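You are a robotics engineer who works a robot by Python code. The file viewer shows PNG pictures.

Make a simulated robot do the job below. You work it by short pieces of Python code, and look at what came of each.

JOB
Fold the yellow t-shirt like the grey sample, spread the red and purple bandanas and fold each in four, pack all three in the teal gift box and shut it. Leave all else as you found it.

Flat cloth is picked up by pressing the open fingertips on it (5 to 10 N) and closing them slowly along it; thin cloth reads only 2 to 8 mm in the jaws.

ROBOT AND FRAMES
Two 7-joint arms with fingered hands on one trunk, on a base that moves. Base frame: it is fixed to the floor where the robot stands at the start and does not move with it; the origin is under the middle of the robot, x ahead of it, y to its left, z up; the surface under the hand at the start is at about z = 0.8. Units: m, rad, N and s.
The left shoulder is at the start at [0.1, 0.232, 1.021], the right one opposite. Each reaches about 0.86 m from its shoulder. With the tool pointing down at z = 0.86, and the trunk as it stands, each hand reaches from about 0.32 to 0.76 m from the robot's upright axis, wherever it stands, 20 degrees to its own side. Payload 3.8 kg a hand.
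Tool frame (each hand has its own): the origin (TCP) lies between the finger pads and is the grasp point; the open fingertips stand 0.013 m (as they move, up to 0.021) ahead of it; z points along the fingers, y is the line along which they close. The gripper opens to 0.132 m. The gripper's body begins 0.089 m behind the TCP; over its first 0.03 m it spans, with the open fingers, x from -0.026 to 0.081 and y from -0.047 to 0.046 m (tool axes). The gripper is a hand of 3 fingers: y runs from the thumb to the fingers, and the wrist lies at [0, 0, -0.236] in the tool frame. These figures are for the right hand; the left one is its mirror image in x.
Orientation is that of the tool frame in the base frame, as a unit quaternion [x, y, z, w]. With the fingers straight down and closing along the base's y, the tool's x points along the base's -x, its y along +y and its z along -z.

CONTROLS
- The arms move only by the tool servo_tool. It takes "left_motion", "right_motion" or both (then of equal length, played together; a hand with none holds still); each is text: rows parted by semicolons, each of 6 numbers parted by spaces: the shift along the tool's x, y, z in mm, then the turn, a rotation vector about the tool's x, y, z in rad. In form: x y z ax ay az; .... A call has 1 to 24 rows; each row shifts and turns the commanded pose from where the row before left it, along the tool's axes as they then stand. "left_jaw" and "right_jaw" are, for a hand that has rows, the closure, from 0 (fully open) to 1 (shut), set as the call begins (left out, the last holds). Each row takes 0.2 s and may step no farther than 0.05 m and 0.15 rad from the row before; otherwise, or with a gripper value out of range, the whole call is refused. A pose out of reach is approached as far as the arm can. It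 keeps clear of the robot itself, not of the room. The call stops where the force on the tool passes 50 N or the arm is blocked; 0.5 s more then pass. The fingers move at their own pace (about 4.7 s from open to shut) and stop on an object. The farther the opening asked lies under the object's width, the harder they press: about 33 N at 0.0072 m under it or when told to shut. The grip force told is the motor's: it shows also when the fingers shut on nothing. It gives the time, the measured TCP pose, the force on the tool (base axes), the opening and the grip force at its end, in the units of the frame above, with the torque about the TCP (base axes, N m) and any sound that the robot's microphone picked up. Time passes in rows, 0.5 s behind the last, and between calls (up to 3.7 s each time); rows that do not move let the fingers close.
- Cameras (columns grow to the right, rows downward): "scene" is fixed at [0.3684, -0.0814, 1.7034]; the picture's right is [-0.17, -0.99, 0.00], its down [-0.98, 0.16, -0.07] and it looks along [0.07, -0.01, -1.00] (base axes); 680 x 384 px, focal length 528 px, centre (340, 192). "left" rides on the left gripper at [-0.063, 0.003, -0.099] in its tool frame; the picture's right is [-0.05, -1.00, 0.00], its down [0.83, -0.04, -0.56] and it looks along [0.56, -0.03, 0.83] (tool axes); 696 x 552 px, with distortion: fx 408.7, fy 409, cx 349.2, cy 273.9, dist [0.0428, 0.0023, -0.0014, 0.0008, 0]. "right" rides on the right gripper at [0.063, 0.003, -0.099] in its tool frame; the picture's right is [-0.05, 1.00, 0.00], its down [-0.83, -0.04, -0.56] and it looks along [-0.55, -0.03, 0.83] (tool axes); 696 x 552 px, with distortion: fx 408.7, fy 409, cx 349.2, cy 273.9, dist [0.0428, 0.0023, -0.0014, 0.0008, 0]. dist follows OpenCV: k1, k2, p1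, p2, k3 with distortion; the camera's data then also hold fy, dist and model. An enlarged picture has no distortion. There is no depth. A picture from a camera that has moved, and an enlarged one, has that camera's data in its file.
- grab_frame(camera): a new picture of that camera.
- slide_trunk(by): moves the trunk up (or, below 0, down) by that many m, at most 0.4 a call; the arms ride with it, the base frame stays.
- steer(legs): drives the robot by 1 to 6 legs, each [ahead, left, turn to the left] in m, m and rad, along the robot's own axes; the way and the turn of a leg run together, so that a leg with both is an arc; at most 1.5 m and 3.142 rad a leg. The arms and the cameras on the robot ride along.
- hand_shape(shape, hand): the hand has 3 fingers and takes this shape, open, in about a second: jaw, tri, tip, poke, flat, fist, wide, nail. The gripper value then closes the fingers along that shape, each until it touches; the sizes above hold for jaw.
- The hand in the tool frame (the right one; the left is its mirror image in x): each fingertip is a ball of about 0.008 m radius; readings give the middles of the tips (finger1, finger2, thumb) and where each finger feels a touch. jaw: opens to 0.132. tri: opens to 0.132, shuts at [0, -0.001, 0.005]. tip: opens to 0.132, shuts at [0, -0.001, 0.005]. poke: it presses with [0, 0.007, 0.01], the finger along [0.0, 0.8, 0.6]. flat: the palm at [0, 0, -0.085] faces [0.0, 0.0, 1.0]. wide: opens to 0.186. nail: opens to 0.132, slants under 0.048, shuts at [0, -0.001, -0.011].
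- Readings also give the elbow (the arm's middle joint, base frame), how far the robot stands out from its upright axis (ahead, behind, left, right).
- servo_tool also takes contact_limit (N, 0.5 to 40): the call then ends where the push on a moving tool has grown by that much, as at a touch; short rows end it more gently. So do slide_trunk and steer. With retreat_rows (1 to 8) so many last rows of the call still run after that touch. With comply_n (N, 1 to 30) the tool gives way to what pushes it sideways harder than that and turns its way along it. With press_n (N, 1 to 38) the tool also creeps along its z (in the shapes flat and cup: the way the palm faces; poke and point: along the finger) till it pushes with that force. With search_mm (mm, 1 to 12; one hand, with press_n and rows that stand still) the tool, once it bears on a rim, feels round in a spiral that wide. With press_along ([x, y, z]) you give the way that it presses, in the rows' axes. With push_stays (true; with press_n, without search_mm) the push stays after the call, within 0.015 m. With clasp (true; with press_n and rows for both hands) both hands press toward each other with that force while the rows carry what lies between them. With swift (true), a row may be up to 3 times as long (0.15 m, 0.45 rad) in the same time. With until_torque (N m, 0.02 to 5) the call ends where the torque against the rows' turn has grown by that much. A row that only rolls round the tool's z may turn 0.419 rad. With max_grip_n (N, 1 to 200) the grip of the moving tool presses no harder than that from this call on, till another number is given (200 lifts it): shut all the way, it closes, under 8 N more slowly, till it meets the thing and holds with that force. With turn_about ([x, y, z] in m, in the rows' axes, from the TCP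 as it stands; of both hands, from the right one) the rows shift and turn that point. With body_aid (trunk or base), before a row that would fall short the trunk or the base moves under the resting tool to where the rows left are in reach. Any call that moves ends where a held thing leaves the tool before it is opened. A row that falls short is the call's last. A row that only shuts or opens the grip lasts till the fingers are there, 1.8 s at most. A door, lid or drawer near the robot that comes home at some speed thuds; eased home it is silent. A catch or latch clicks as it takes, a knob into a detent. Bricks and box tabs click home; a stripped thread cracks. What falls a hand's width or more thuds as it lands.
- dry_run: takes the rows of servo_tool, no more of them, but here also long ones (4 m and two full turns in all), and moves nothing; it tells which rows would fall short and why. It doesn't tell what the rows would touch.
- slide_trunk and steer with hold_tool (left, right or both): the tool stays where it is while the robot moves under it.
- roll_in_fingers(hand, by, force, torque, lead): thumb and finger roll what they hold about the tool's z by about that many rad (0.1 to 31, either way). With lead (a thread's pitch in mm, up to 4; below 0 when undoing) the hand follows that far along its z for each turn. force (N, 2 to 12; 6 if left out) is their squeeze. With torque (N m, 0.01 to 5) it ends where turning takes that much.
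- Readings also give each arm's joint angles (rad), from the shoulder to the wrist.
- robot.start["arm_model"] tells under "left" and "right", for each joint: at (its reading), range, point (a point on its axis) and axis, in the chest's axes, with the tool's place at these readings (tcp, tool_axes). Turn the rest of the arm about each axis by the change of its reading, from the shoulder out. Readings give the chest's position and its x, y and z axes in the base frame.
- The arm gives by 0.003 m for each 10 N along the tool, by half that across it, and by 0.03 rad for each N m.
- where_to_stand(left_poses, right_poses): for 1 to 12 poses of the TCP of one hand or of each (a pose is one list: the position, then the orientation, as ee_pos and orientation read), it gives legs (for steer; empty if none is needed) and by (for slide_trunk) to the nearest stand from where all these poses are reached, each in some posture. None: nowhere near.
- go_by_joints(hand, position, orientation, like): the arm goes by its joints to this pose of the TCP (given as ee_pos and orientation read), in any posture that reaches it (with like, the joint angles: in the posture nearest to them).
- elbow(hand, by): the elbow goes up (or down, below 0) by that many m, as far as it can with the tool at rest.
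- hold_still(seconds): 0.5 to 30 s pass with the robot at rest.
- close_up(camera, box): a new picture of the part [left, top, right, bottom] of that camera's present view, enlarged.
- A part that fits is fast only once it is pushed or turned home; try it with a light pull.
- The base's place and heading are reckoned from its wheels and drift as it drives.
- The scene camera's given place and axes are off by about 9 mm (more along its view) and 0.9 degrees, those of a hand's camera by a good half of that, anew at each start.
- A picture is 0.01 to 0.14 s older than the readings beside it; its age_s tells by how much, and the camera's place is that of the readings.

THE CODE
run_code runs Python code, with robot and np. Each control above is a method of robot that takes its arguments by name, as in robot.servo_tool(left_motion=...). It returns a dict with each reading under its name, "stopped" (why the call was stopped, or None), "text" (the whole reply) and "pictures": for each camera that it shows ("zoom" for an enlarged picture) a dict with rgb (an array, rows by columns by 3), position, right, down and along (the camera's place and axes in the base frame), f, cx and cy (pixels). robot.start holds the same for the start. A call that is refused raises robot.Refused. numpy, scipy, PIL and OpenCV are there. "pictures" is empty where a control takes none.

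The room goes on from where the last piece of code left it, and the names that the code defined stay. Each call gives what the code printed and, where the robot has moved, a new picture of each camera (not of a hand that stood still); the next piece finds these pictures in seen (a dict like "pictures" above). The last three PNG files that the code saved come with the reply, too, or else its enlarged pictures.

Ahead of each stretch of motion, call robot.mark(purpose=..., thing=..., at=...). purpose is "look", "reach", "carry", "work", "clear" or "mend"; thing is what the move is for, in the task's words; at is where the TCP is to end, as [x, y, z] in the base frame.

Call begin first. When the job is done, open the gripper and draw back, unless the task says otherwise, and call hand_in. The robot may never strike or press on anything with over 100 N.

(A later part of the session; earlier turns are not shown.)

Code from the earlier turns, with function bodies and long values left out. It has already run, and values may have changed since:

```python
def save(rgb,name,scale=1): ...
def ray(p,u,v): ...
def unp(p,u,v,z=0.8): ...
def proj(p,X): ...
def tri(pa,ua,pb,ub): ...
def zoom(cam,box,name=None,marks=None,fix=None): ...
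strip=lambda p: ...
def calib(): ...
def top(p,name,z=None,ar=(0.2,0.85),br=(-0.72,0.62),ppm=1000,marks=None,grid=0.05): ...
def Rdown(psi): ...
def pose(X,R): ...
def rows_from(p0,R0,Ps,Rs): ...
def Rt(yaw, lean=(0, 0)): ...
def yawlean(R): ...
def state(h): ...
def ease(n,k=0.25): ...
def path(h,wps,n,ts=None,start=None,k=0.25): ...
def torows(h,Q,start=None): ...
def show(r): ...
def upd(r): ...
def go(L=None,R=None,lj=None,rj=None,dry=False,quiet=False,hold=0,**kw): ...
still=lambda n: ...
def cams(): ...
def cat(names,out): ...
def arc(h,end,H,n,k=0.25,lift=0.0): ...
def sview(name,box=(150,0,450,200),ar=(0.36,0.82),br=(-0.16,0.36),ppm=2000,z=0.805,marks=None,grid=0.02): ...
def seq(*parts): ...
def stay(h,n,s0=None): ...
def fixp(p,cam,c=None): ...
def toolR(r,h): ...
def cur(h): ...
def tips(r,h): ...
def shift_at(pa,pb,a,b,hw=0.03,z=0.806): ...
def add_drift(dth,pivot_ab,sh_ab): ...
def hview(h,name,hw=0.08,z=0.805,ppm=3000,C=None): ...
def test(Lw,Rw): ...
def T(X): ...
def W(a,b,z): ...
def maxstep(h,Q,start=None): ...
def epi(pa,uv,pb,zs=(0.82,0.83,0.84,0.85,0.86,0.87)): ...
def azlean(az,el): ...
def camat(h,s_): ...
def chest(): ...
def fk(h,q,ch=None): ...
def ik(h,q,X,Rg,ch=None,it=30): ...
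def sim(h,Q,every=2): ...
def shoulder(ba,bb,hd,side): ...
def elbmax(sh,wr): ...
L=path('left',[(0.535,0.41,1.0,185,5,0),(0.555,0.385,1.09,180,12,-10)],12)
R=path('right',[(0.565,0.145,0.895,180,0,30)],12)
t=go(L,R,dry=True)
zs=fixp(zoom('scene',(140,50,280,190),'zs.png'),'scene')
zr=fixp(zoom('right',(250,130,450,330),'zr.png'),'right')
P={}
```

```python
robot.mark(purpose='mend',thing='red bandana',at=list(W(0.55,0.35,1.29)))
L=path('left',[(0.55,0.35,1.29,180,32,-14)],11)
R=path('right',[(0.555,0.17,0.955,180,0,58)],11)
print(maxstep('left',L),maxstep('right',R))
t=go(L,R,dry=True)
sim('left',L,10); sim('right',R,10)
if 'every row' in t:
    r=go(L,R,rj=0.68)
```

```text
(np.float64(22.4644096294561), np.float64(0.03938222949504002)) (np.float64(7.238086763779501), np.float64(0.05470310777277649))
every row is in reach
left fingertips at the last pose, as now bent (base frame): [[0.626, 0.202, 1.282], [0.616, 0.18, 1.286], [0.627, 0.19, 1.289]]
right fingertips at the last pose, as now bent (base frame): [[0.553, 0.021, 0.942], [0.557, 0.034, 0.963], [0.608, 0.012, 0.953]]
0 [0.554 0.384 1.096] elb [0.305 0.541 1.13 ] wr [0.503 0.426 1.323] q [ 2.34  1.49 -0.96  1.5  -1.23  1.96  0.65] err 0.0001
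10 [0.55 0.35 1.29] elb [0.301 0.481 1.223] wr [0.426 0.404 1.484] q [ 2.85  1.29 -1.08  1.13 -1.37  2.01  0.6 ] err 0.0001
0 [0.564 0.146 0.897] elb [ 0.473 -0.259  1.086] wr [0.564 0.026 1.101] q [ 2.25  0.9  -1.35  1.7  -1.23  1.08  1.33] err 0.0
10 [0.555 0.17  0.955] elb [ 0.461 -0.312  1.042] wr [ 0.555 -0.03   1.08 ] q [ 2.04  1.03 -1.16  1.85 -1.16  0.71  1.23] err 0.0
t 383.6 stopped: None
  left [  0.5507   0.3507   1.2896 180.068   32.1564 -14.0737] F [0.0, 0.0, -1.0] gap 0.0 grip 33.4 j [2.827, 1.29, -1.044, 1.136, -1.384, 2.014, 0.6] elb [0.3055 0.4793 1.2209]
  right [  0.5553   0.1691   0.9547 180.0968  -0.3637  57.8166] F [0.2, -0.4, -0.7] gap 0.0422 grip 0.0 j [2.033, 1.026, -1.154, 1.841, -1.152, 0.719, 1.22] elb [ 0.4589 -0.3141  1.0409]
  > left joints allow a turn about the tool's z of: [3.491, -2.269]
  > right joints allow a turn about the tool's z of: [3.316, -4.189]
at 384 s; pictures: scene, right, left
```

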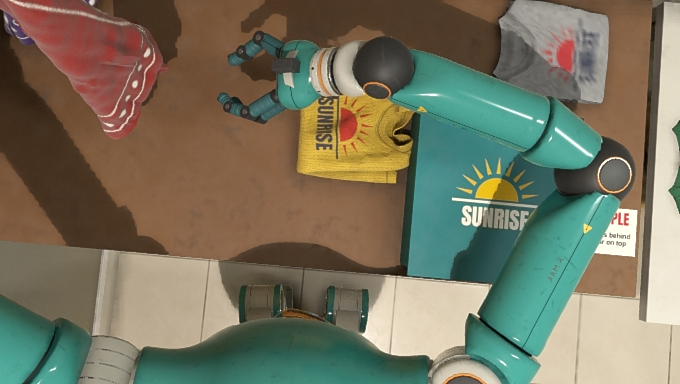

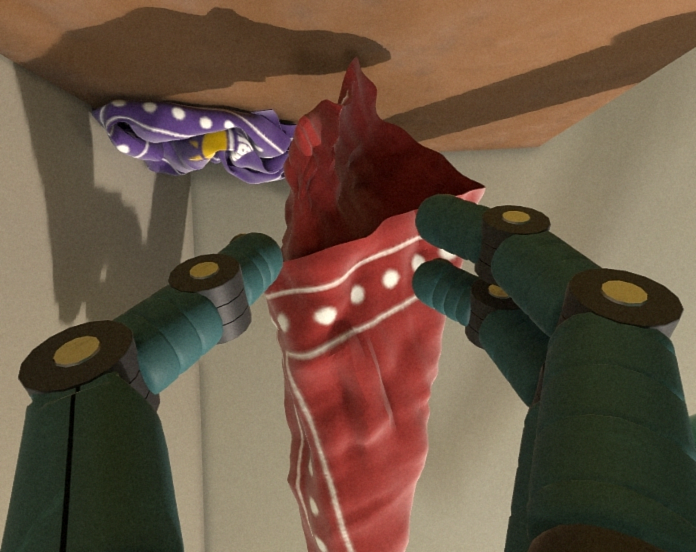

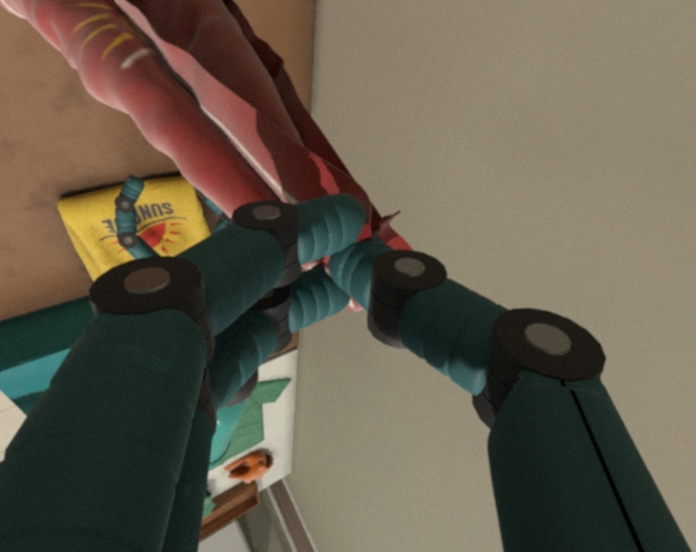

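```python
zs=fixp(zoom('scene',(60,10,220,150),'zs.png'),'scene')
zr=fixp(zoom('right',(220,170,500,420),'zr.png'),'right')
```

```text
at 385 s; pictures: zs.png, zr.png
```

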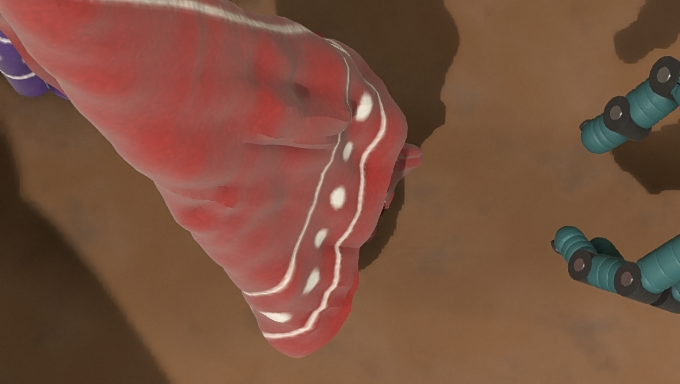

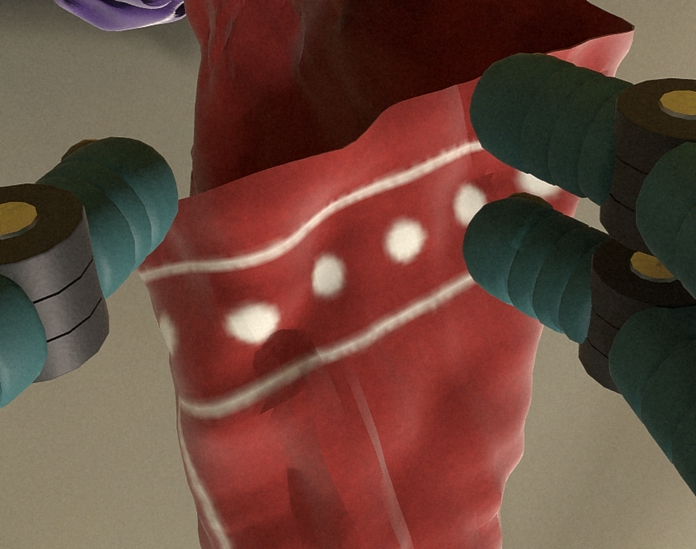

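```python
robot.mark(purpose='mend',thing='red bandana',at=list(W(0.56,0.345,1.29)))
L=path('left',[(0.565,0.34,1.29,40,33,-14)],20)
print(maxstep('left',L))
t=go(L,None,dry=True)
if 'every row' in t:
    r=go(L,None,swift=True)
    zs=fixp(zoom('scene',(20,0,240,170),'zs.png'),'scene')
    zr=fixp(zoom('right',(200,120,560,440),'zr.png'),'right')
```

```text
(np.float64(1.095673308974897), np.float64(0.14930284659041165))
every row is in reach
left fingertips at the last pose, as now bent (base frame): [[0.642, 0.168, 1.294], [0.637, 0.188, 1.282], [0.633, 0.175, 1.287]]
t 389.7 stopped: None
  left [  0.5643   0.3396   1.2893  40.3059  32.8921 -13.9235] F [0.0, 0.0, -0.6] gap 0.0 grip 33.4 j [2.772, 1.239, -0.953, 1.119, -1.457, 2.023, -1.834] elb [0.3209 0.4689 1.218 ]
  right [  0.5552   0.1704   0.9547 180.0968  -0.3637  57.8166] F [0.2, -0.4, -0.6] gap 0.0422 grip 0.0 j [2.033, 1.023, -1.154, 1.841, -1.154, 0.719, 1.222] elb [ 0.4596 -0.3127  1.041 ]
  > left joints allow a turn about the tool's z of: [1.047, -4.887]
at 390 s; pictures: scene, left, zs.png, zr.png
```

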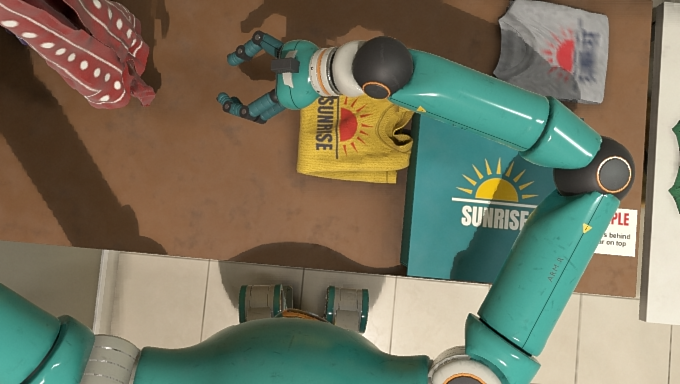

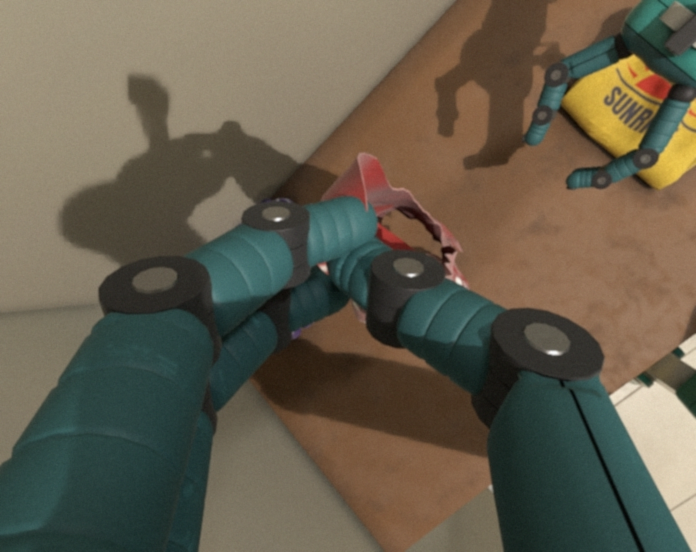

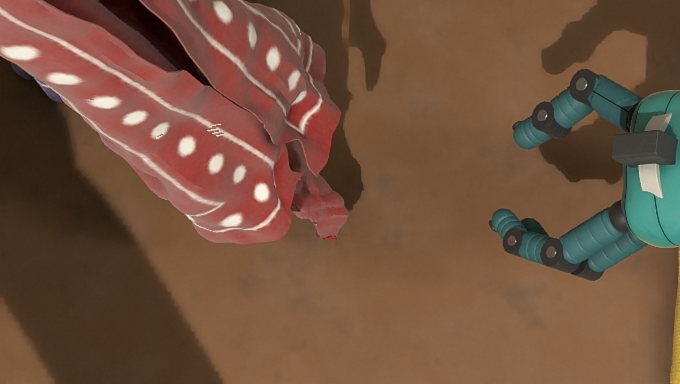

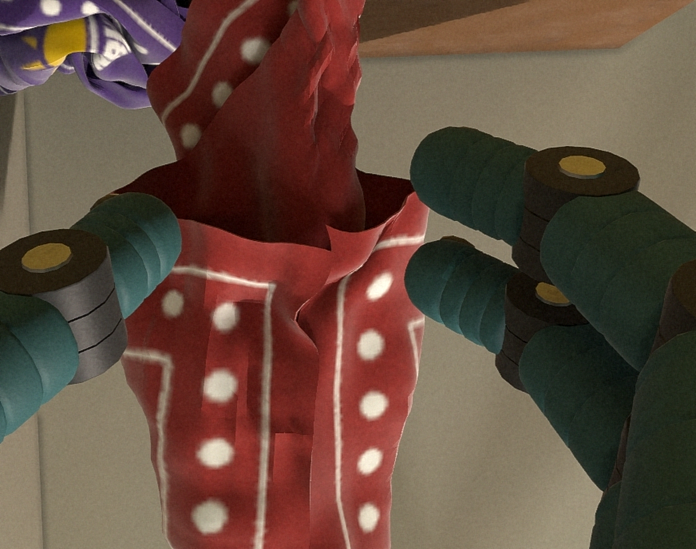

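```python
zs=fixp(zoom('scene',(70,30,180,120),'zs.png'),'scene')
zr=fixp(zoom('right',(250,180,450,340),'zr.png'),'right')
zl=fixp(zoom('left',(310,130,500,300),'zl.png'),'left')
```

```text
at 392 s; pictures: zs.png, zr.png, zl.png
```

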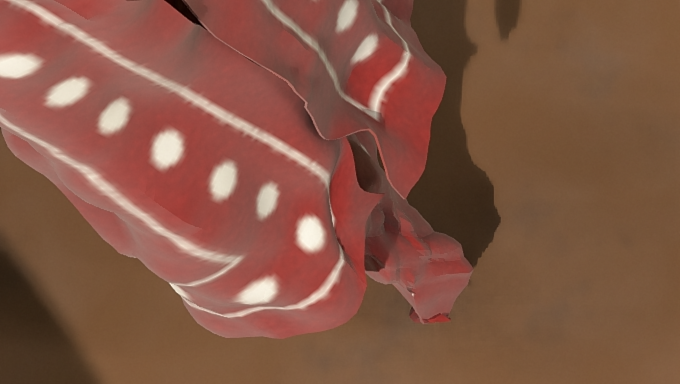

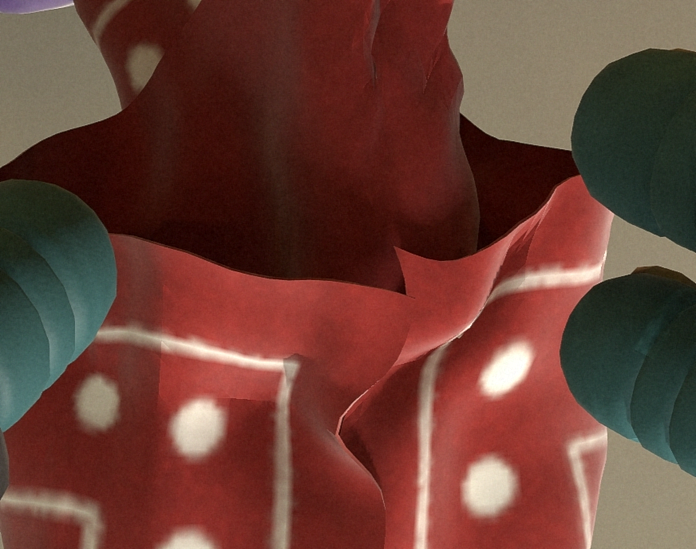

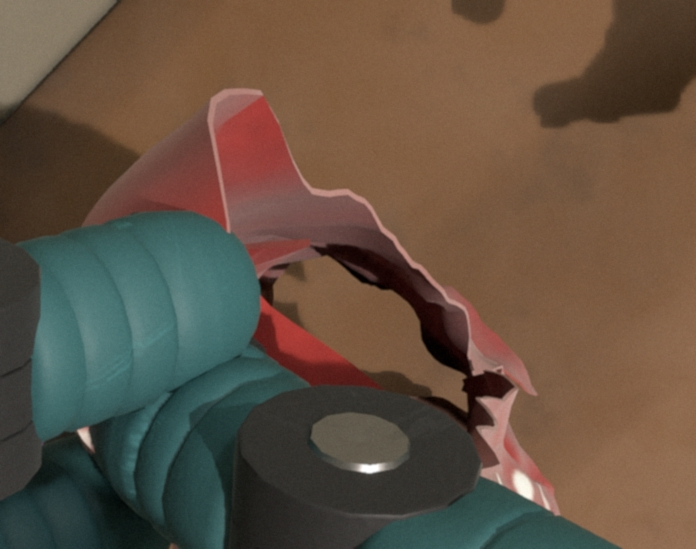

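```python
for n,a_,b_ in [('D tip',(372,130),(413,297)),('D tip2',(385,145),(413,297)),('D edge kink',(325,138),(338,432)),('D line corner',(378,118),(292,365)),('D cdot',(365,48),(199,428)),('D dot2',(347,15),(199,545)),('B tip',(348,140),(396,246)),('B cdot',(311,233),(506,369)),('B dot2',(267,200),(489,487)),('B line',(329,178),(432,352)),('B rim',(350,315),(575,178)),('B line2',(342,262),(490,295))]:
    X,e=tri(zs,a_,zr,b_); P[n]=T(X); print(n,T(X).round(3),round(e,4))
X,e=tri(zl,(535,393),zr,(413,297)); print(T(X),e)
```

```text
D tip [0.557 0.309 0.964] 0.0233
D tip2 [0.555 0.305 0.963] 0.0188
D edge kink [0.56  0.316 0.985] 0.0017
D line corner [0.569 0.306 0.972] 0.0026
D cdot [0.588 0.308 0.983] 0.0041
D dot2 [0.59  0.306 1.005] 0.0065
B tip [0.557 0.321 0.954] 0.0194
B cdot [0.529 0.321 0.976] 0.002
B dot2 [0.533 0.326 0.999] 0.002
B line [0.546 0.319 0.972] 0.0072
B rim [0.512 0.321 0.94 ] 0.002
B line2 [0.528 0.317 0.961] 0.006
[0.549  0.2979 0.9607] 0.006299930624956046
at 392 s; pictures: none, as the robot has not moved
```

```python
la=azlean(55,-18); print(la)
Rm=Rt(325,la); print([T(Rm[:,i]).round(2) for i in range(3)])
```

```text
(np.float64(-10.32437585431883), np.float64(-14.744736797201853))
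[array([ 0.55,  0.78, -0.31]), array([ 0.82, -0.57,  0.  ]), array([-0.18, -0.25, -0.95])]
at 392 s; pictures: none, as the robot has not moved
```

```python
la=azlean(55,72)
robot.mark(purpose='mend',thing='red bandana',at=list(W(0.536,0.274,0.957)))
R=path('right',[(0.535,0.225,0.958,270,25,60),(0.536,0.274,0.957,325,*la)],13,ts=[0.58,1])
print(maxstep('right',R))
t=go(None,R,dry=True); sim('right',R,6)
if 'every row' in t:
    r=go(None,R,rj=0.69,swift=True)
    print(T(tips(r,'right')))
    zs=fixp(zoom('scene',(70,30,200,150),'zs.png'),'scene')
    zr=fixp(zoom('right',(220,120,480,330),'zr.png'),'right')
```

```text
(np.float64(10.942458590280339), np.float64(0.29880530450445486))
every row is in reach
right fingertips at the last pose, as now bent (base frame): [[0.614, 0.104, 0.968], [0.608, 0.1, 0.945], [0.573, 0.147, 0.957]]
0 [0.554 0.172 0.955] elb [ 0.462 -0.311  1.041] wr [ 0.552 -0.028  1.08 ] q [ 2.03  1.02 -1.16  1.86 -1.19  0.7   1.19] err 0.0
6 [0.535 0.222 0.958] elb [ 0.472 -0.275  1.068] wr [0.457 0.023 1.06 ] q [ 2.17  0.94 -1.33  2.12 -2.25  0.64  0.69] err 0.0
12 [0.536 0.274 0.957] elb [ 0.475 -0.188  1.117] wr [0.407 0.09  1.03 ] q [ 2.41  0.7  -1.61  2.1  -2.78  0.9   0.16] err 0.0001
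t 395.1 stopped: None
  left [  0.5647   0.3393   1.2899  40.4722  32.9024 -13.8716] F [-0.1, -0.6, -0.7] gap 0.0 grip 33.4 j [2.782, 1.243, -0.977, 1.117, -1.445, 2.012, -1.834] elb [0.3187 0.4693 1.2199]
  right [  0.5361   0.2733   0.9585 325.2474  41.5628  59.2094] F [0.2, -0.2, -0.4] gap 0.0426 grip 0.0 j [2.393, 0.705, -1.599, 2.103, -2.789, 0.906, 0.147] elb [ 0.4736 -0.192   1.114 ]
  > right joints allow a turn about the tool's z of: [4.189, -3.316]
[[0.5641 0.2641 0.9678]
 [0.5608 0.2581 0.9454]
 [0.5142 0.2935 0.9572]]
at 395 s; pictures: scene, right, zs.png, zr.png
```

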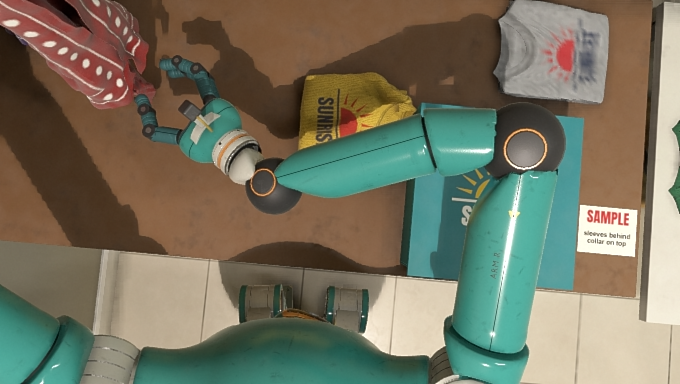

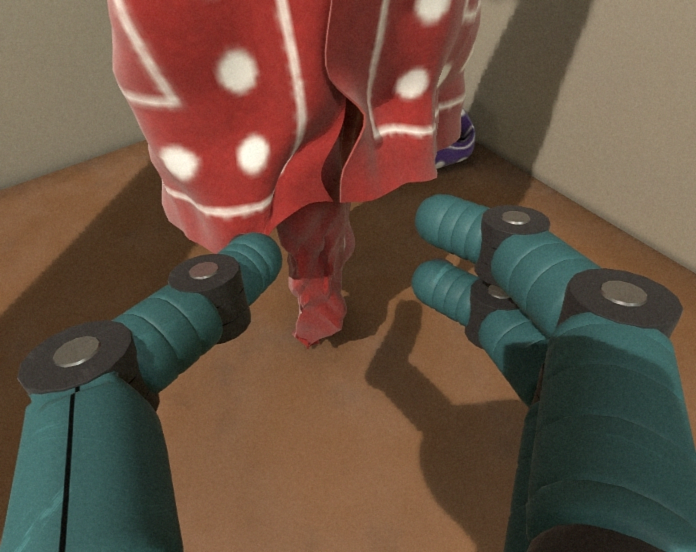

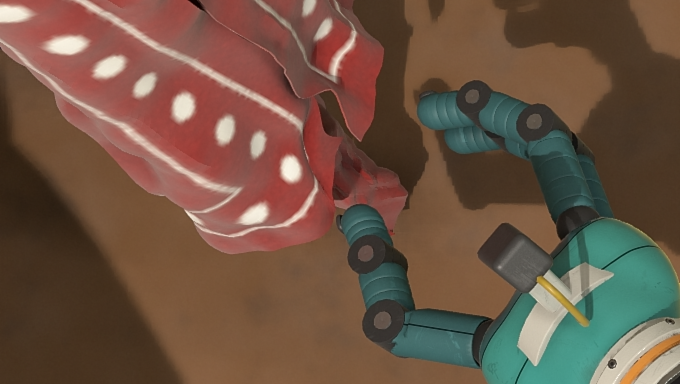

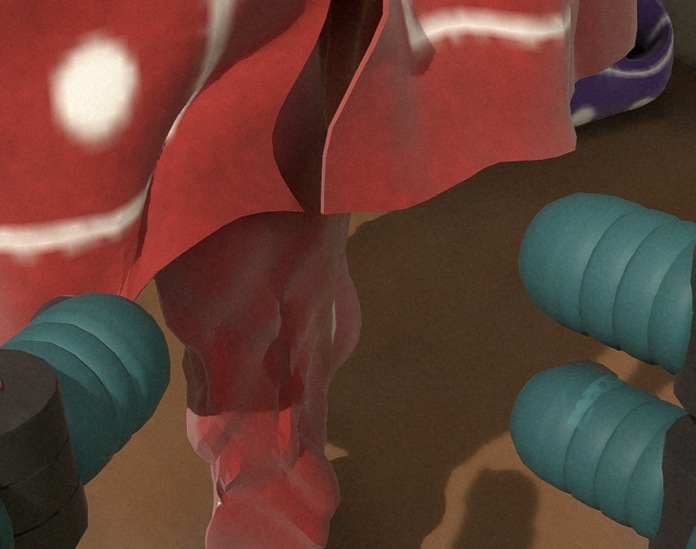

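```python
pr=fixp(robot.grab_frame(camera='right')['pictures']['right'],'right')
for n,a_,b_ in [('D tip',(361,141),(341,202)),('D line corner',(335,79),(377,137)),('D cdot',(323,28),(412,83)),('D rim',(383,47),(436,176)),('D edge1',(330,92),(343,170)),('B cdot',(291,168),(253,155)),('B tip',(318,97),(334,202)),('thumb',(362,222),(257,257)),('f1',(435,113),(440,218))]:
    X,e=tri(zs,a_,pr,b_); P[n]=T(X); print(n,T(X).round(4),round(e,4))
print(proj(zs,tips(r,'right')),proj(pr,tips(r,'right')))
```

```text
D tip [0.5543 0.3009 0.9501] 0.0003
D line corner [0.5783 0.311  0.9609] 0.0007
D cdot [0.5964 0.3138 0.9735] 0.0004
D rim [0.6013 0.3003 0.9384] 0.0005
D edge1 [0.5743 0.3224 0.9418] 0.0068
B cdot [0.5355 0.3239 0.9655] 0.0002
B tip [0.5801 0.3414 0.9082] 0.0073
thumb [0.5181 0.2964 0.9501] 0.0004
f1 [0.5673 0.2661 0.9606] 0.0
[[433.5639 115.7227]
 [461.7326 138.7049]
 [361.9014 227.0528]] [[440.0656 208.151 ]
 [436.439  275.9014]
 [244.3936 253.7412]]
at 395 s; pictures: none, as the robot has not moved
```

```python
s0=state('right')
robot.mark(purpose='mend',thing='red bandana',at=list(W(s0[0]+0.054,s0[1]+0.0235,s0[2]+0.009)))
R=path('right',[(s0[0]+0.026,s0[1]+0.0165,s0[2]+0.001),(s0[0]+0.054,s0[1]+0.024,s0[2]+0.009)],7)
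t=go(None,R,dry=True)
if 'every row' in t:
    r=go(None,R)
    zs=fixp(zoom('scene',(70,10,200,130),'zs.png'),'scene')
```

```text
every row is in reach
right fingertips at the last pose, as now bent (base frame): [[0.672, 0.113, 0.977], [0.667, 0.108, 0.954], [0.631, 0.155, 0.965]]
t 396.7 stopped: None
  left [  0.5647   0.3393   1.2899  40.3707  32.8727 -13.8934] F [-0.1, -0.3, -0.7] gap 0.0 grip 32.8 j [2.784, 1.243, -0.977, 1.115, -1.445, 2.012, -1.836] elb [0.3187 0.4693 1.2199]
  right [  0.5904   0.2972   0.9668 325.1991  41.3909  59.1839] F [0.1, -0.1, -0.5] gap 0.0426 grip 0.0 j [2.409, 0.663, -1.621, 1.876, -2.733, 0.724, 0.08] elb [ 0.474  -0.1783  1.1148]
  > right joints allow a turn about the tool's z of: [4.363, -3.316]
at 397 s; pictures: scene, right, zs.png
```

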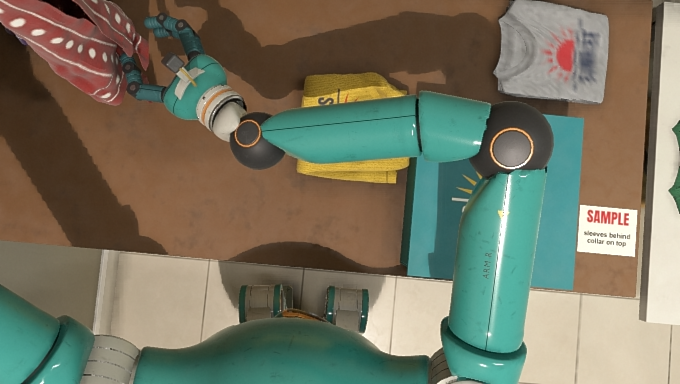

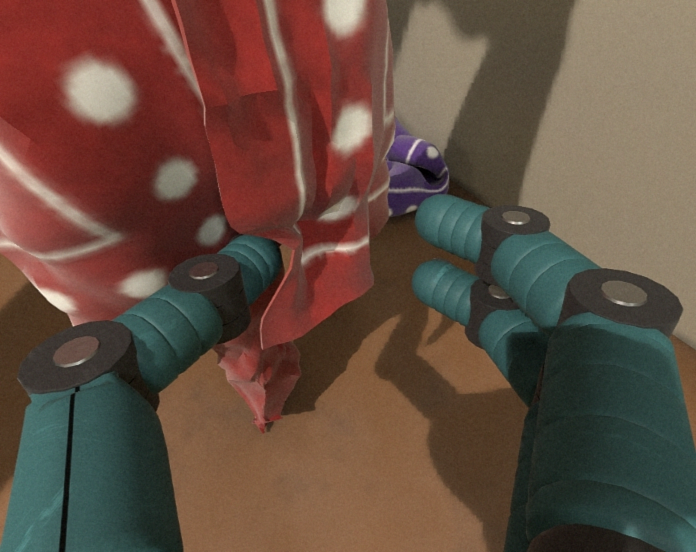

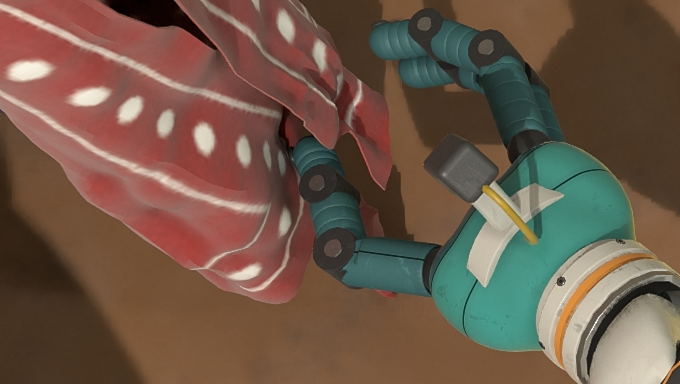

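```python
rows='; '.join(['0 -2.4 0 0 0 0']*7+['0 0 0 0 0 0']*3)
r=go(None,rows,rj=1)
print(r['right_fingertips'])
```

```text
t 400.3 stopped: None
  left [  0.5646   0.3395   1.2899  40.4722  32.9024 -13.8716] F [-0.1, -0.2, -0.6] gap 0.0 grip 32.7 j [2.784, 1.243, -0.977, 1.115, -1.445, 2.012, -1.836] elb [0.3187 0.4693 1.2199]
  right [  0.5765   0.3071   0.9665 325.0657  41.4729  59.1544] F [0.1, -0.2, -0.4] gap 0.0 grip 4.7 j [2.424, 0.63, -1.623, 1.887, -2.737, 0.764, 0.11] elb [ 0.4727 -0.1664  1.1191]
  > right joints allow a turn about the tool's z of: [4.363, -3.491]
[[0.0123, 0.0072, 0.0063], [-0.0128, 0.0068, 0.0058], [-0.0004, -0.0062, 0.0057]]
at 400 s; pictures: scene, right
```

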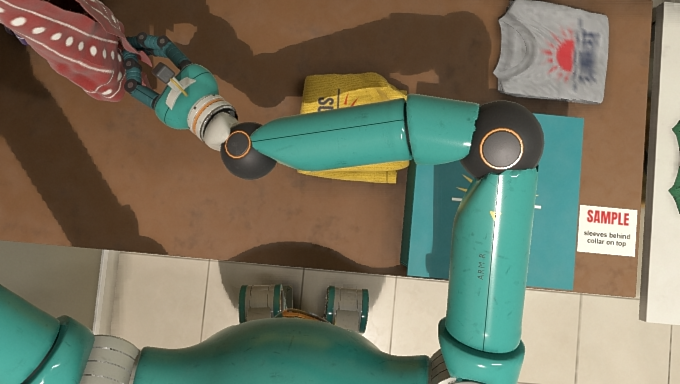

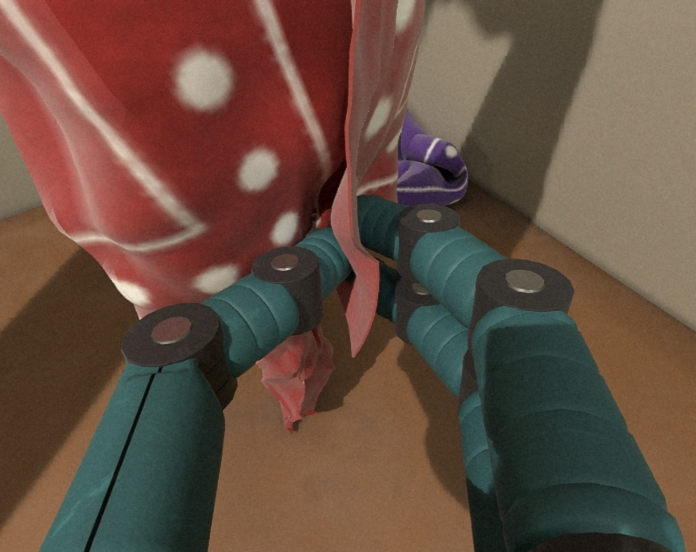

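```python
def curtain(Lf,Rf,n,sep=None):
    l0,r0=state('left'),state('right'); Lf=np.array(Lf,float);Rf=np.array(Rf,float)
    u=ease(n,0.25)[:,None]
    L=l0+(Lf-l0)*u; R=r0+(Rf-r0)*u
    d0=np.linalg.norm(l0[:3]-r0[:3]); d1=np.linalg.norm(Lf[:3]-Rf[:3])
    mid=(L[:,:3]+R[:,:3])/2; d=L[:,:3]-R[:,:3]; dn=np.linalg.norm(d,axis=1,keepdims=True)
    want=d0+(d1-d0)*u-0.035*np.sin(np.pi*u)
    L[:,:3]=mid+d/dn*want/2; R[:,:3]=mid-d/dn*want/2
    return L,R
r=robot.hold_still(seconds=0.5); upd(r); print(r['right_grasp_force'],r['right_fingertips'])
L,R=curtain((0.675,0.443,1.19,4,37,0),(0.675,0.126,1.19,355,38,10),16)
print(maxstep('left',L),maxstep('right',R))
t=go(L,R,dry=True); sim('left',L,5); sim('right',R,5)
```

```text
32.8 [[0.0123, 0.0031, 0.0042], [-0.0125, 0.0031, 0.0053], [0.0006, -0.0031, 0.0046]]
(np.float64(16.54376619757424), np.float64(0.05723364395178766)) (np.float64(26.244652788711075), np.float64(0.08567479209195666))
every row is in reach
left fingertips at the last pose, as now bent (base frame): [[0.768, 0.235, 1.188], [0.778, 0.258, 1.19], [0.768, 0.247, 1.188]]
right fingertips at the last pose, as now bent (base frame): [[0.692, -0.048, 1.19], [0.686, -0.071, 1.185], [0.684, -0.057, 1.185]]
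0 [0.566 0.341 1.29 ] elb [0.316 0.471 1.22 ] wr [0.439 0.394 1.482] q [ 2.79  1.25 -0.99  1.11 -1.44  2.01 -1.85] err 0.0
5 [0.602 0.387 1.273] elb [0.32  0.475 1.212] wr [0.47  0.422 1.466] q [ 2.75  1.26 -1.04  1.03 -1.55  1.96 -2.24] err 0.0
10 [0.645 0.433 1.224] elb [0.323 0.497 1.184] wr [0.506 0.447 1.415] q [ 2.63  1.33 -1.07  1.09 -1.61  1.83 -2.59] err 0.0
15 [0.675 0.443 1.19 ] elb [0.329 0.503 1.168] wr [0.533 0.443 1.379] q [ 2.55  1.35 -1.1   1.14 -1.65  1.73 -2.77] err 0.0
0 [0.578 0.304 0.969] elb [ 0.472 -0.165  1.125] wr [0.448 0.121 1.043] q [ 2.44  0.64 -1.63  1.89 -2.71  0.76  0.09] err 0.0001
5 [0.611 0.233 1.026] elb [ 0.399 -0.186  1.246] wr [0.473 0.088 1.151] q [ 2.9   0.74 -1.95  1.82 -1.97  0.54 -0.49] err 0.0001
10 [0.649 0.158 1.123] elb [ 0.38  -0.2    1.264] wr [0.504 0.071 1.289] q [ 2.96  0.79 -1.82  1.48 -1.3   0.99 -1.53] err 0.0
15 [0.675 0.126 1.19 ] elb [ 0.378 -0.146  1.266] wr [0.53  0.088 1.373] q [ 2.97  0.63 -1.74  1.01 -1.24  1.38 -2.01] err 0.0002
at 404 s; pictures: scene
```

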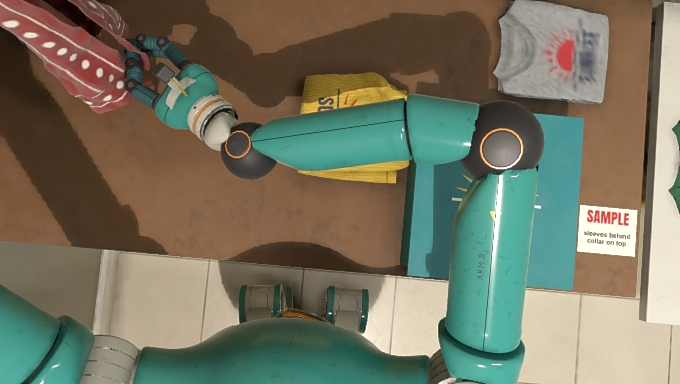

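```python
robot.mark(purpose='work',thing='red bandana',at=list(W(0.675,0.443,1.19)))
r=go(L,R)
```

```text
t 407.1 stopped: None
  left [ 0.676   0.4388  1.1909  3.3384 37.136  -0.6387] F [-2.8, -7.6, -0.1] gap 0.0 grip 33.4 j [2.538, 1.339, -1.084, 1.138, -1.655, 1.733, -2.772] elb [0.3331 0.5002 1.1681]
  right [  0.6745   0.1283   1.1894 355.259   37.7353  10.335 ] F [2.8, 7.5, -0.8] gap 0.0 grip 33.1 j [2.796, 0.62, -1.367, 1.007, -1.541, 1.555, -1.986] elb [ 0.4086 -0.1475  1.232 ]
  > left joints allow a turn about the tool's z of: [0.175, -5.76]
  > right joints allow a turn about the tool's z of: [4.887, -0.873]
at 407 s; pictures: scene, right, left
```

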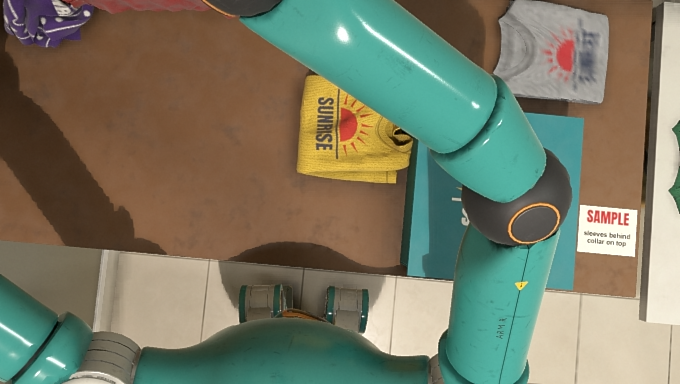

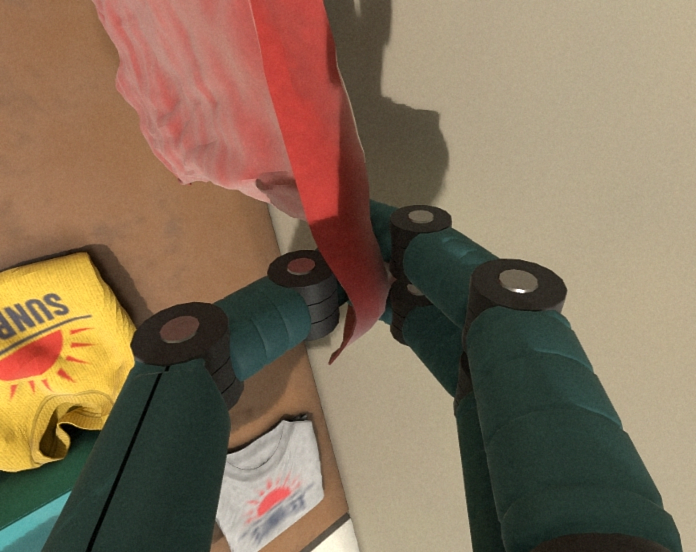

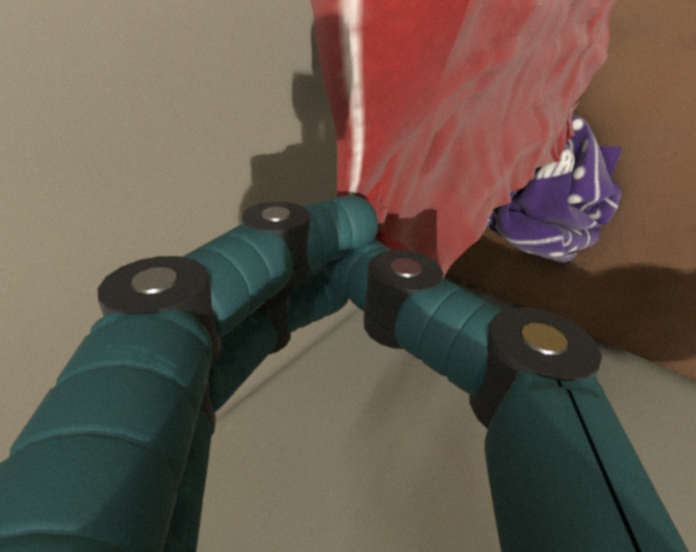

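```python
robot.mark(purpose='work',thing='red bandana',at=list(W(0.335,0.425,0.83)))
L=path('left',[(0.635,0.426,1.13,4,30,0),(0.485,0.425,0.972,4,8,0),(0.335,0.425,0.832,4,-8,0)],19)
R=path('right',[(0.635,0.126,1.13,355,30,7),(0.485,0.125,0.97,355,8,3),(0.335,0.125,0.828,355,-8,0)],19)
print(maxstep('left',L),maxstep('right',R))
t=go(L,R,dry=True)
sim('left',L,6)
if 'every row' in t:
    r=go(L,R)
    sview('s.png',box=(30,0,400,260),ar=(0.26,0.76),br=(0.0,0.56),ppm=1600)
```

```text
(np.float64(32.20520144324516), np.float64(0.05874325493194942)) (np.float64(32.093912195305826), np.float64(0.0601471528835738))
every row is in reach
left fingertips at the last pose, as now bent (base frame): [[0.433, 0.312, 0.829], [0.443, 0.335, 0.827], [0.433, 0.324, 0.83]]
right fingertips at the last pose, as now bent (base frame): [[0.363, 0.04, 0.822], [0.356, 0.018, 0.822], [0.357, 0.03, 0.825]]
0 [0.673 0.438 1.186] elb [0.329 0.504 1.166] wr [0.532 0.44  1.376] q [ 2.53  1.35 -1.08  1.16 -1.65  1.74 -2.76] err 0.0001
6 [0.573 0.425 1.059] elb [0.275 0.561 1.125] wr [0.491 0.425 1.281] q [ 2.32  1.61 -1.09  1.67 -1.4   1.8  -2.49] err 0.0
12 [0.436 0.425 0.925] elb [0.187 0.595 1.105] wr [0.427 0.425 1.161] q [ 2.12  1.92 -1.2   2.14 -1.19  1.69 -2.37] err 0.0
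18 [0.335 0.425 0.832] elb [0.127 0.597 1.105] wr [0.368 0.425 1.066] q [ 1.97  2.11 -1.36  2.44 -1.22  1.52 -2.36] err 0.0001
t 411.6 stopped: None
  left [ 0.3337  0.428   0.8316  4.3491 -7.8279  0.036 ] F [0.0, 0.1, 0.3] gap 0.0 grip 32.9 j [1.995, 2.122, -1.386, 2.436, -1.225, 1.524, -2.367] elb [0.1253 0.5975 1.104 ]
  right [  0.336    0.1233   0.827  354.6741  -7.6499  -0.024 ] F [0.5, 0.4, -0.1] gap 0.0 grip 32.8 j [2.386, 0.585, -1.436, 2.082, -1.218, 1.328, -1.03] elb [ 0.4744 -0.1534  1.109 ]
  > left joints allow a turn about the tool's z of: [0.524, -5.411]
  > right joints allow a turn about the tool's z of: [4.363, -2.094]
at 412 s; pictures: scene, right, left, s.png
```

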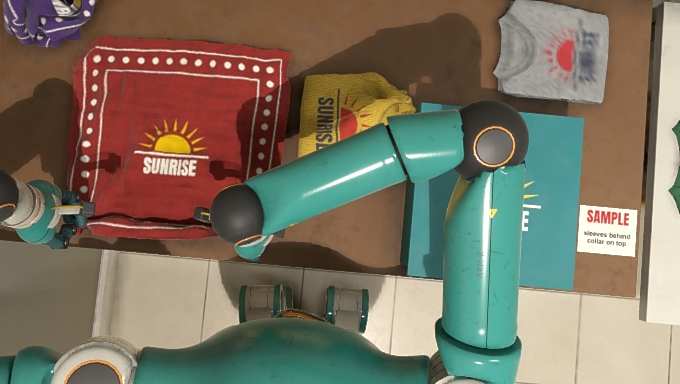

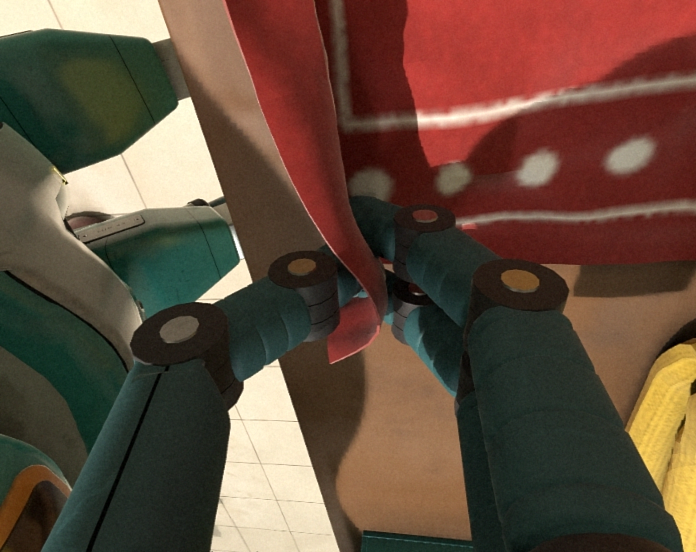

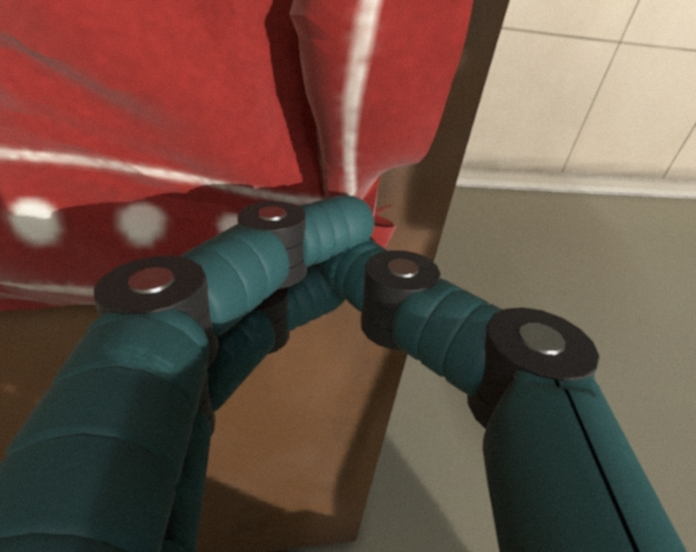

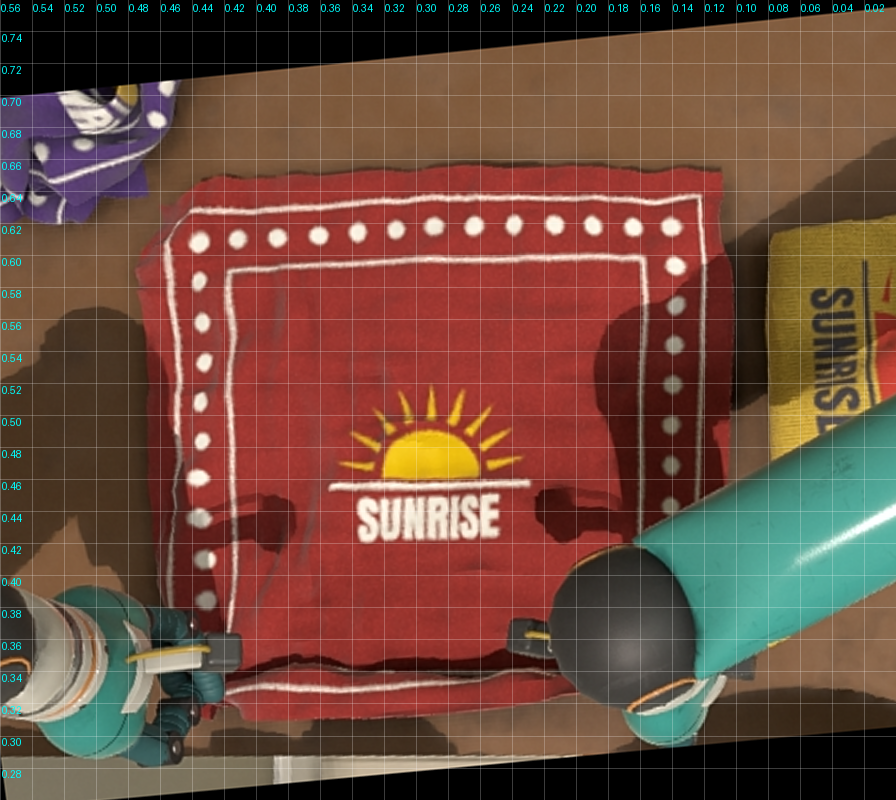

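```python
robot.mark(purpose='clear',thing='red bandana',at=list(W(0.325,0.43,0.835)))
L=path('left',[(0.322,0.433,0.832,4,-11,0)],6,k=0.2)
R=path('right',[(0.322,0.121,0.827,355,-10,0)],6,k=0.2)
t=go(L,R,dry=True)
if 'every row' in t:
    r=go(L,R,lj=0.78,rj=0.78,quiet=True)
robot.mark(purpose='reach',thing='red bandana',at=list(W(0.466,0.446,0.836)))
L2=path('left',[(0.335,0.435,0.872,4,-9,0),(0.42,0.443,0.875,2,-2,0),(0.466,0.446,0.837,0,0,0)],16,ts=[0.22,0.65,1])
R2=path('right',[(0.33,0.121,0.868,345,-8,0),(0.42,0.125,0.875,240,-2,0),(0.47,0.126,0.832,180,0,0)],16,ts=[0.22,0.65,1])
print(maxstep('right',R2))
t2=go(L2,R2,dry=True); sim('right',R2,5)
```

```text
every row is in reach
left fingertips at the last pose, as now bent (base frame): [[0.424, 0.32, 0.829], [0.434, 0.342, 0.826], [0.425, 0.332, 0.83]]
right fingertips at the last pose, as now bent (base frame): [[0.35, 0.041, 0.82], [0.341, 0.019, 0.822], [0.343, 0.031, 0.825]]
(np.float64(19.918295609815615), np.float64(0.402256472912494))
every row is in reach
left fingertips at the last pose, as now bent (base frame): [[0.586, 0.289, 0.833], [0.593, 0.312, 0.833], [0.544, 0.313, 0.834]]
right fingertips at the last pose, as now bent (base frame): [[0.462, -0.01, 0.827], [0.467, 0.014, 0.827], [0.509, -0.01, 0.828]]
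0 [0.322 0.121 0.831] elb [ 0.477 -0.151  1.106] wr [0.363 0.122 1.064] q [ 2.38  0.58 -1.42  2.09 -1.18  1.33 -1.02] err 0.0
5 [0.348 0.122 0.872] elb [ 0.461 -0.161  1.153] wr [0.374 0.122 1.107] q [ 2.52  0.64 -1.44  2.04 -1.09  1.34 -0.57] err 0.0
10 [0.433 0.125 0.872] elb [ 0.432 -0.158  1.204] wr [0.439 0.125 1.108] q [ 2.72  0.65 -1.77  1.87 -0.99  1.19  0.85] err 0.0
15 [0.47  0.126 0.832] elb [ 0.429 -0.137  1.205] wr [0.47  0.126 1.068] q [ 2.75  0.58 -1.96  1.79 -0.96  1.04  1.51] err 0.0
at 413 s; pictures: scene, right, left
```

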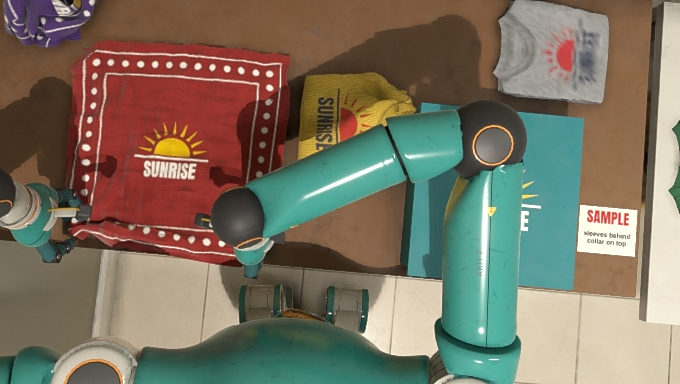

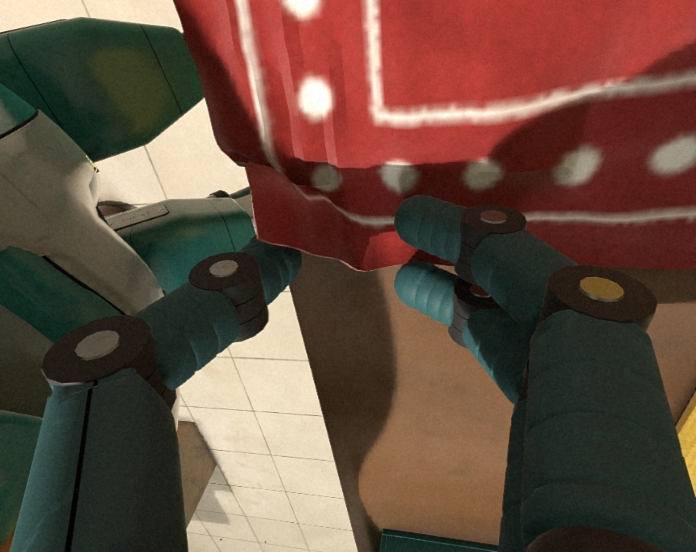

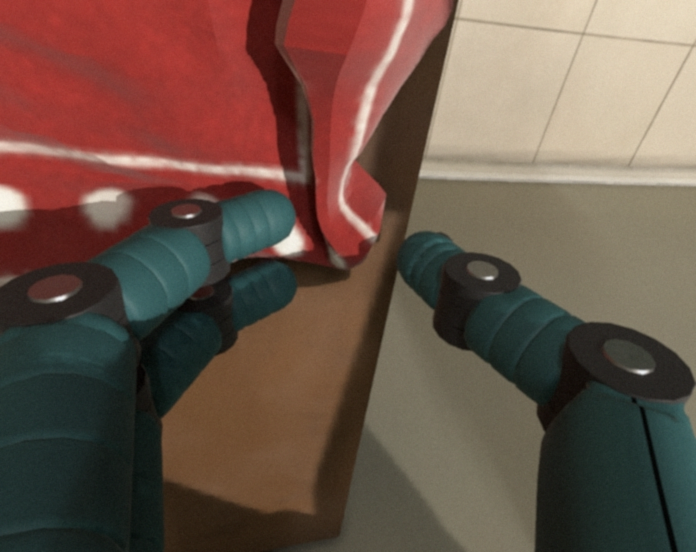

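```python
L2=path('left',[(0.335,0.437,0.872,4,-9,0),(0.42,0.444,0.875,2,-2,0),(0.462,0.446,0.837,0,0,0)],18,ts=[0.25,0.65,1])
R2=path('right',[(0.321,0.10,0.84,352,-9,0),(0.34,0.10,0.878,325,-8,0),(0.42,0.12,0.88,235,-2,0),(0.466,0.126,0.832,180,0,0)],18,ts=[0.13,0.3,0.68,1])
print(maxstep('right',R2))
t2=go(L2,R2,dry=True)
if 'every row' in t2:
    r=go(L2,R2,lj=0.8,rj=0.8,swift=True)
    hview('left','l.png',hw=0.07,z=0.802,ppm=4000); hview('right','r.png',hw=0.07,z=0.802,ppm=4000)
    cat(['l.png','r.png'],'c.png')
    sview('s.png',box=(30,0,400,260),ar=(0.26,0.76),br=(0.0,0.56),ppm=1600)
```

```text
(np.float64(20.92311879237892), np.float64(0.30444391930206127))
every row is in reach
left fingertips at the last pose, as now bent (base frame): [[0.582, 0.289, 0.833], [0.589, 0.312, 0.833], [0.54, 0.313, 0.834]]
right fingertips at the last pose, as now bent (base frame): [[0.458, -0.008, 0.827], [0.463, 0.015, 0.827], [0.506, -0.009, 0.828]]
t 417.4 stopped: None
  left [ 0.462   0.4456  0.8369  0.1396 -0.0912  0.0693] F [0.0, 0.2, 0.2] gap 0.0262 grip 0.2 j [1.941, 1.868, -1.314, 2.089, -1.33, 1.487, -2.513] elb [0.2071 0.5947 1.0921]
  right [  0.4661   0.1261   0.8317 180.0485  -0.2955   0.3689] F [0.2, -0.1, 0.1] gap 0.0243 grip 0.1 j [2.648, 0.618, -1.831, 1.808, -1.072, 1.129, 1.585] elb [ 0.4443 -0.1535  1.181 ]
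  > left joints allow a turn about the tool's z of: [0.349, -5.411]
  > right joints allow a turn about the tool's z of: [1.745, -4.712]
at 417 s; pictures: scene, right, left, r.png, c.png, s.png
```

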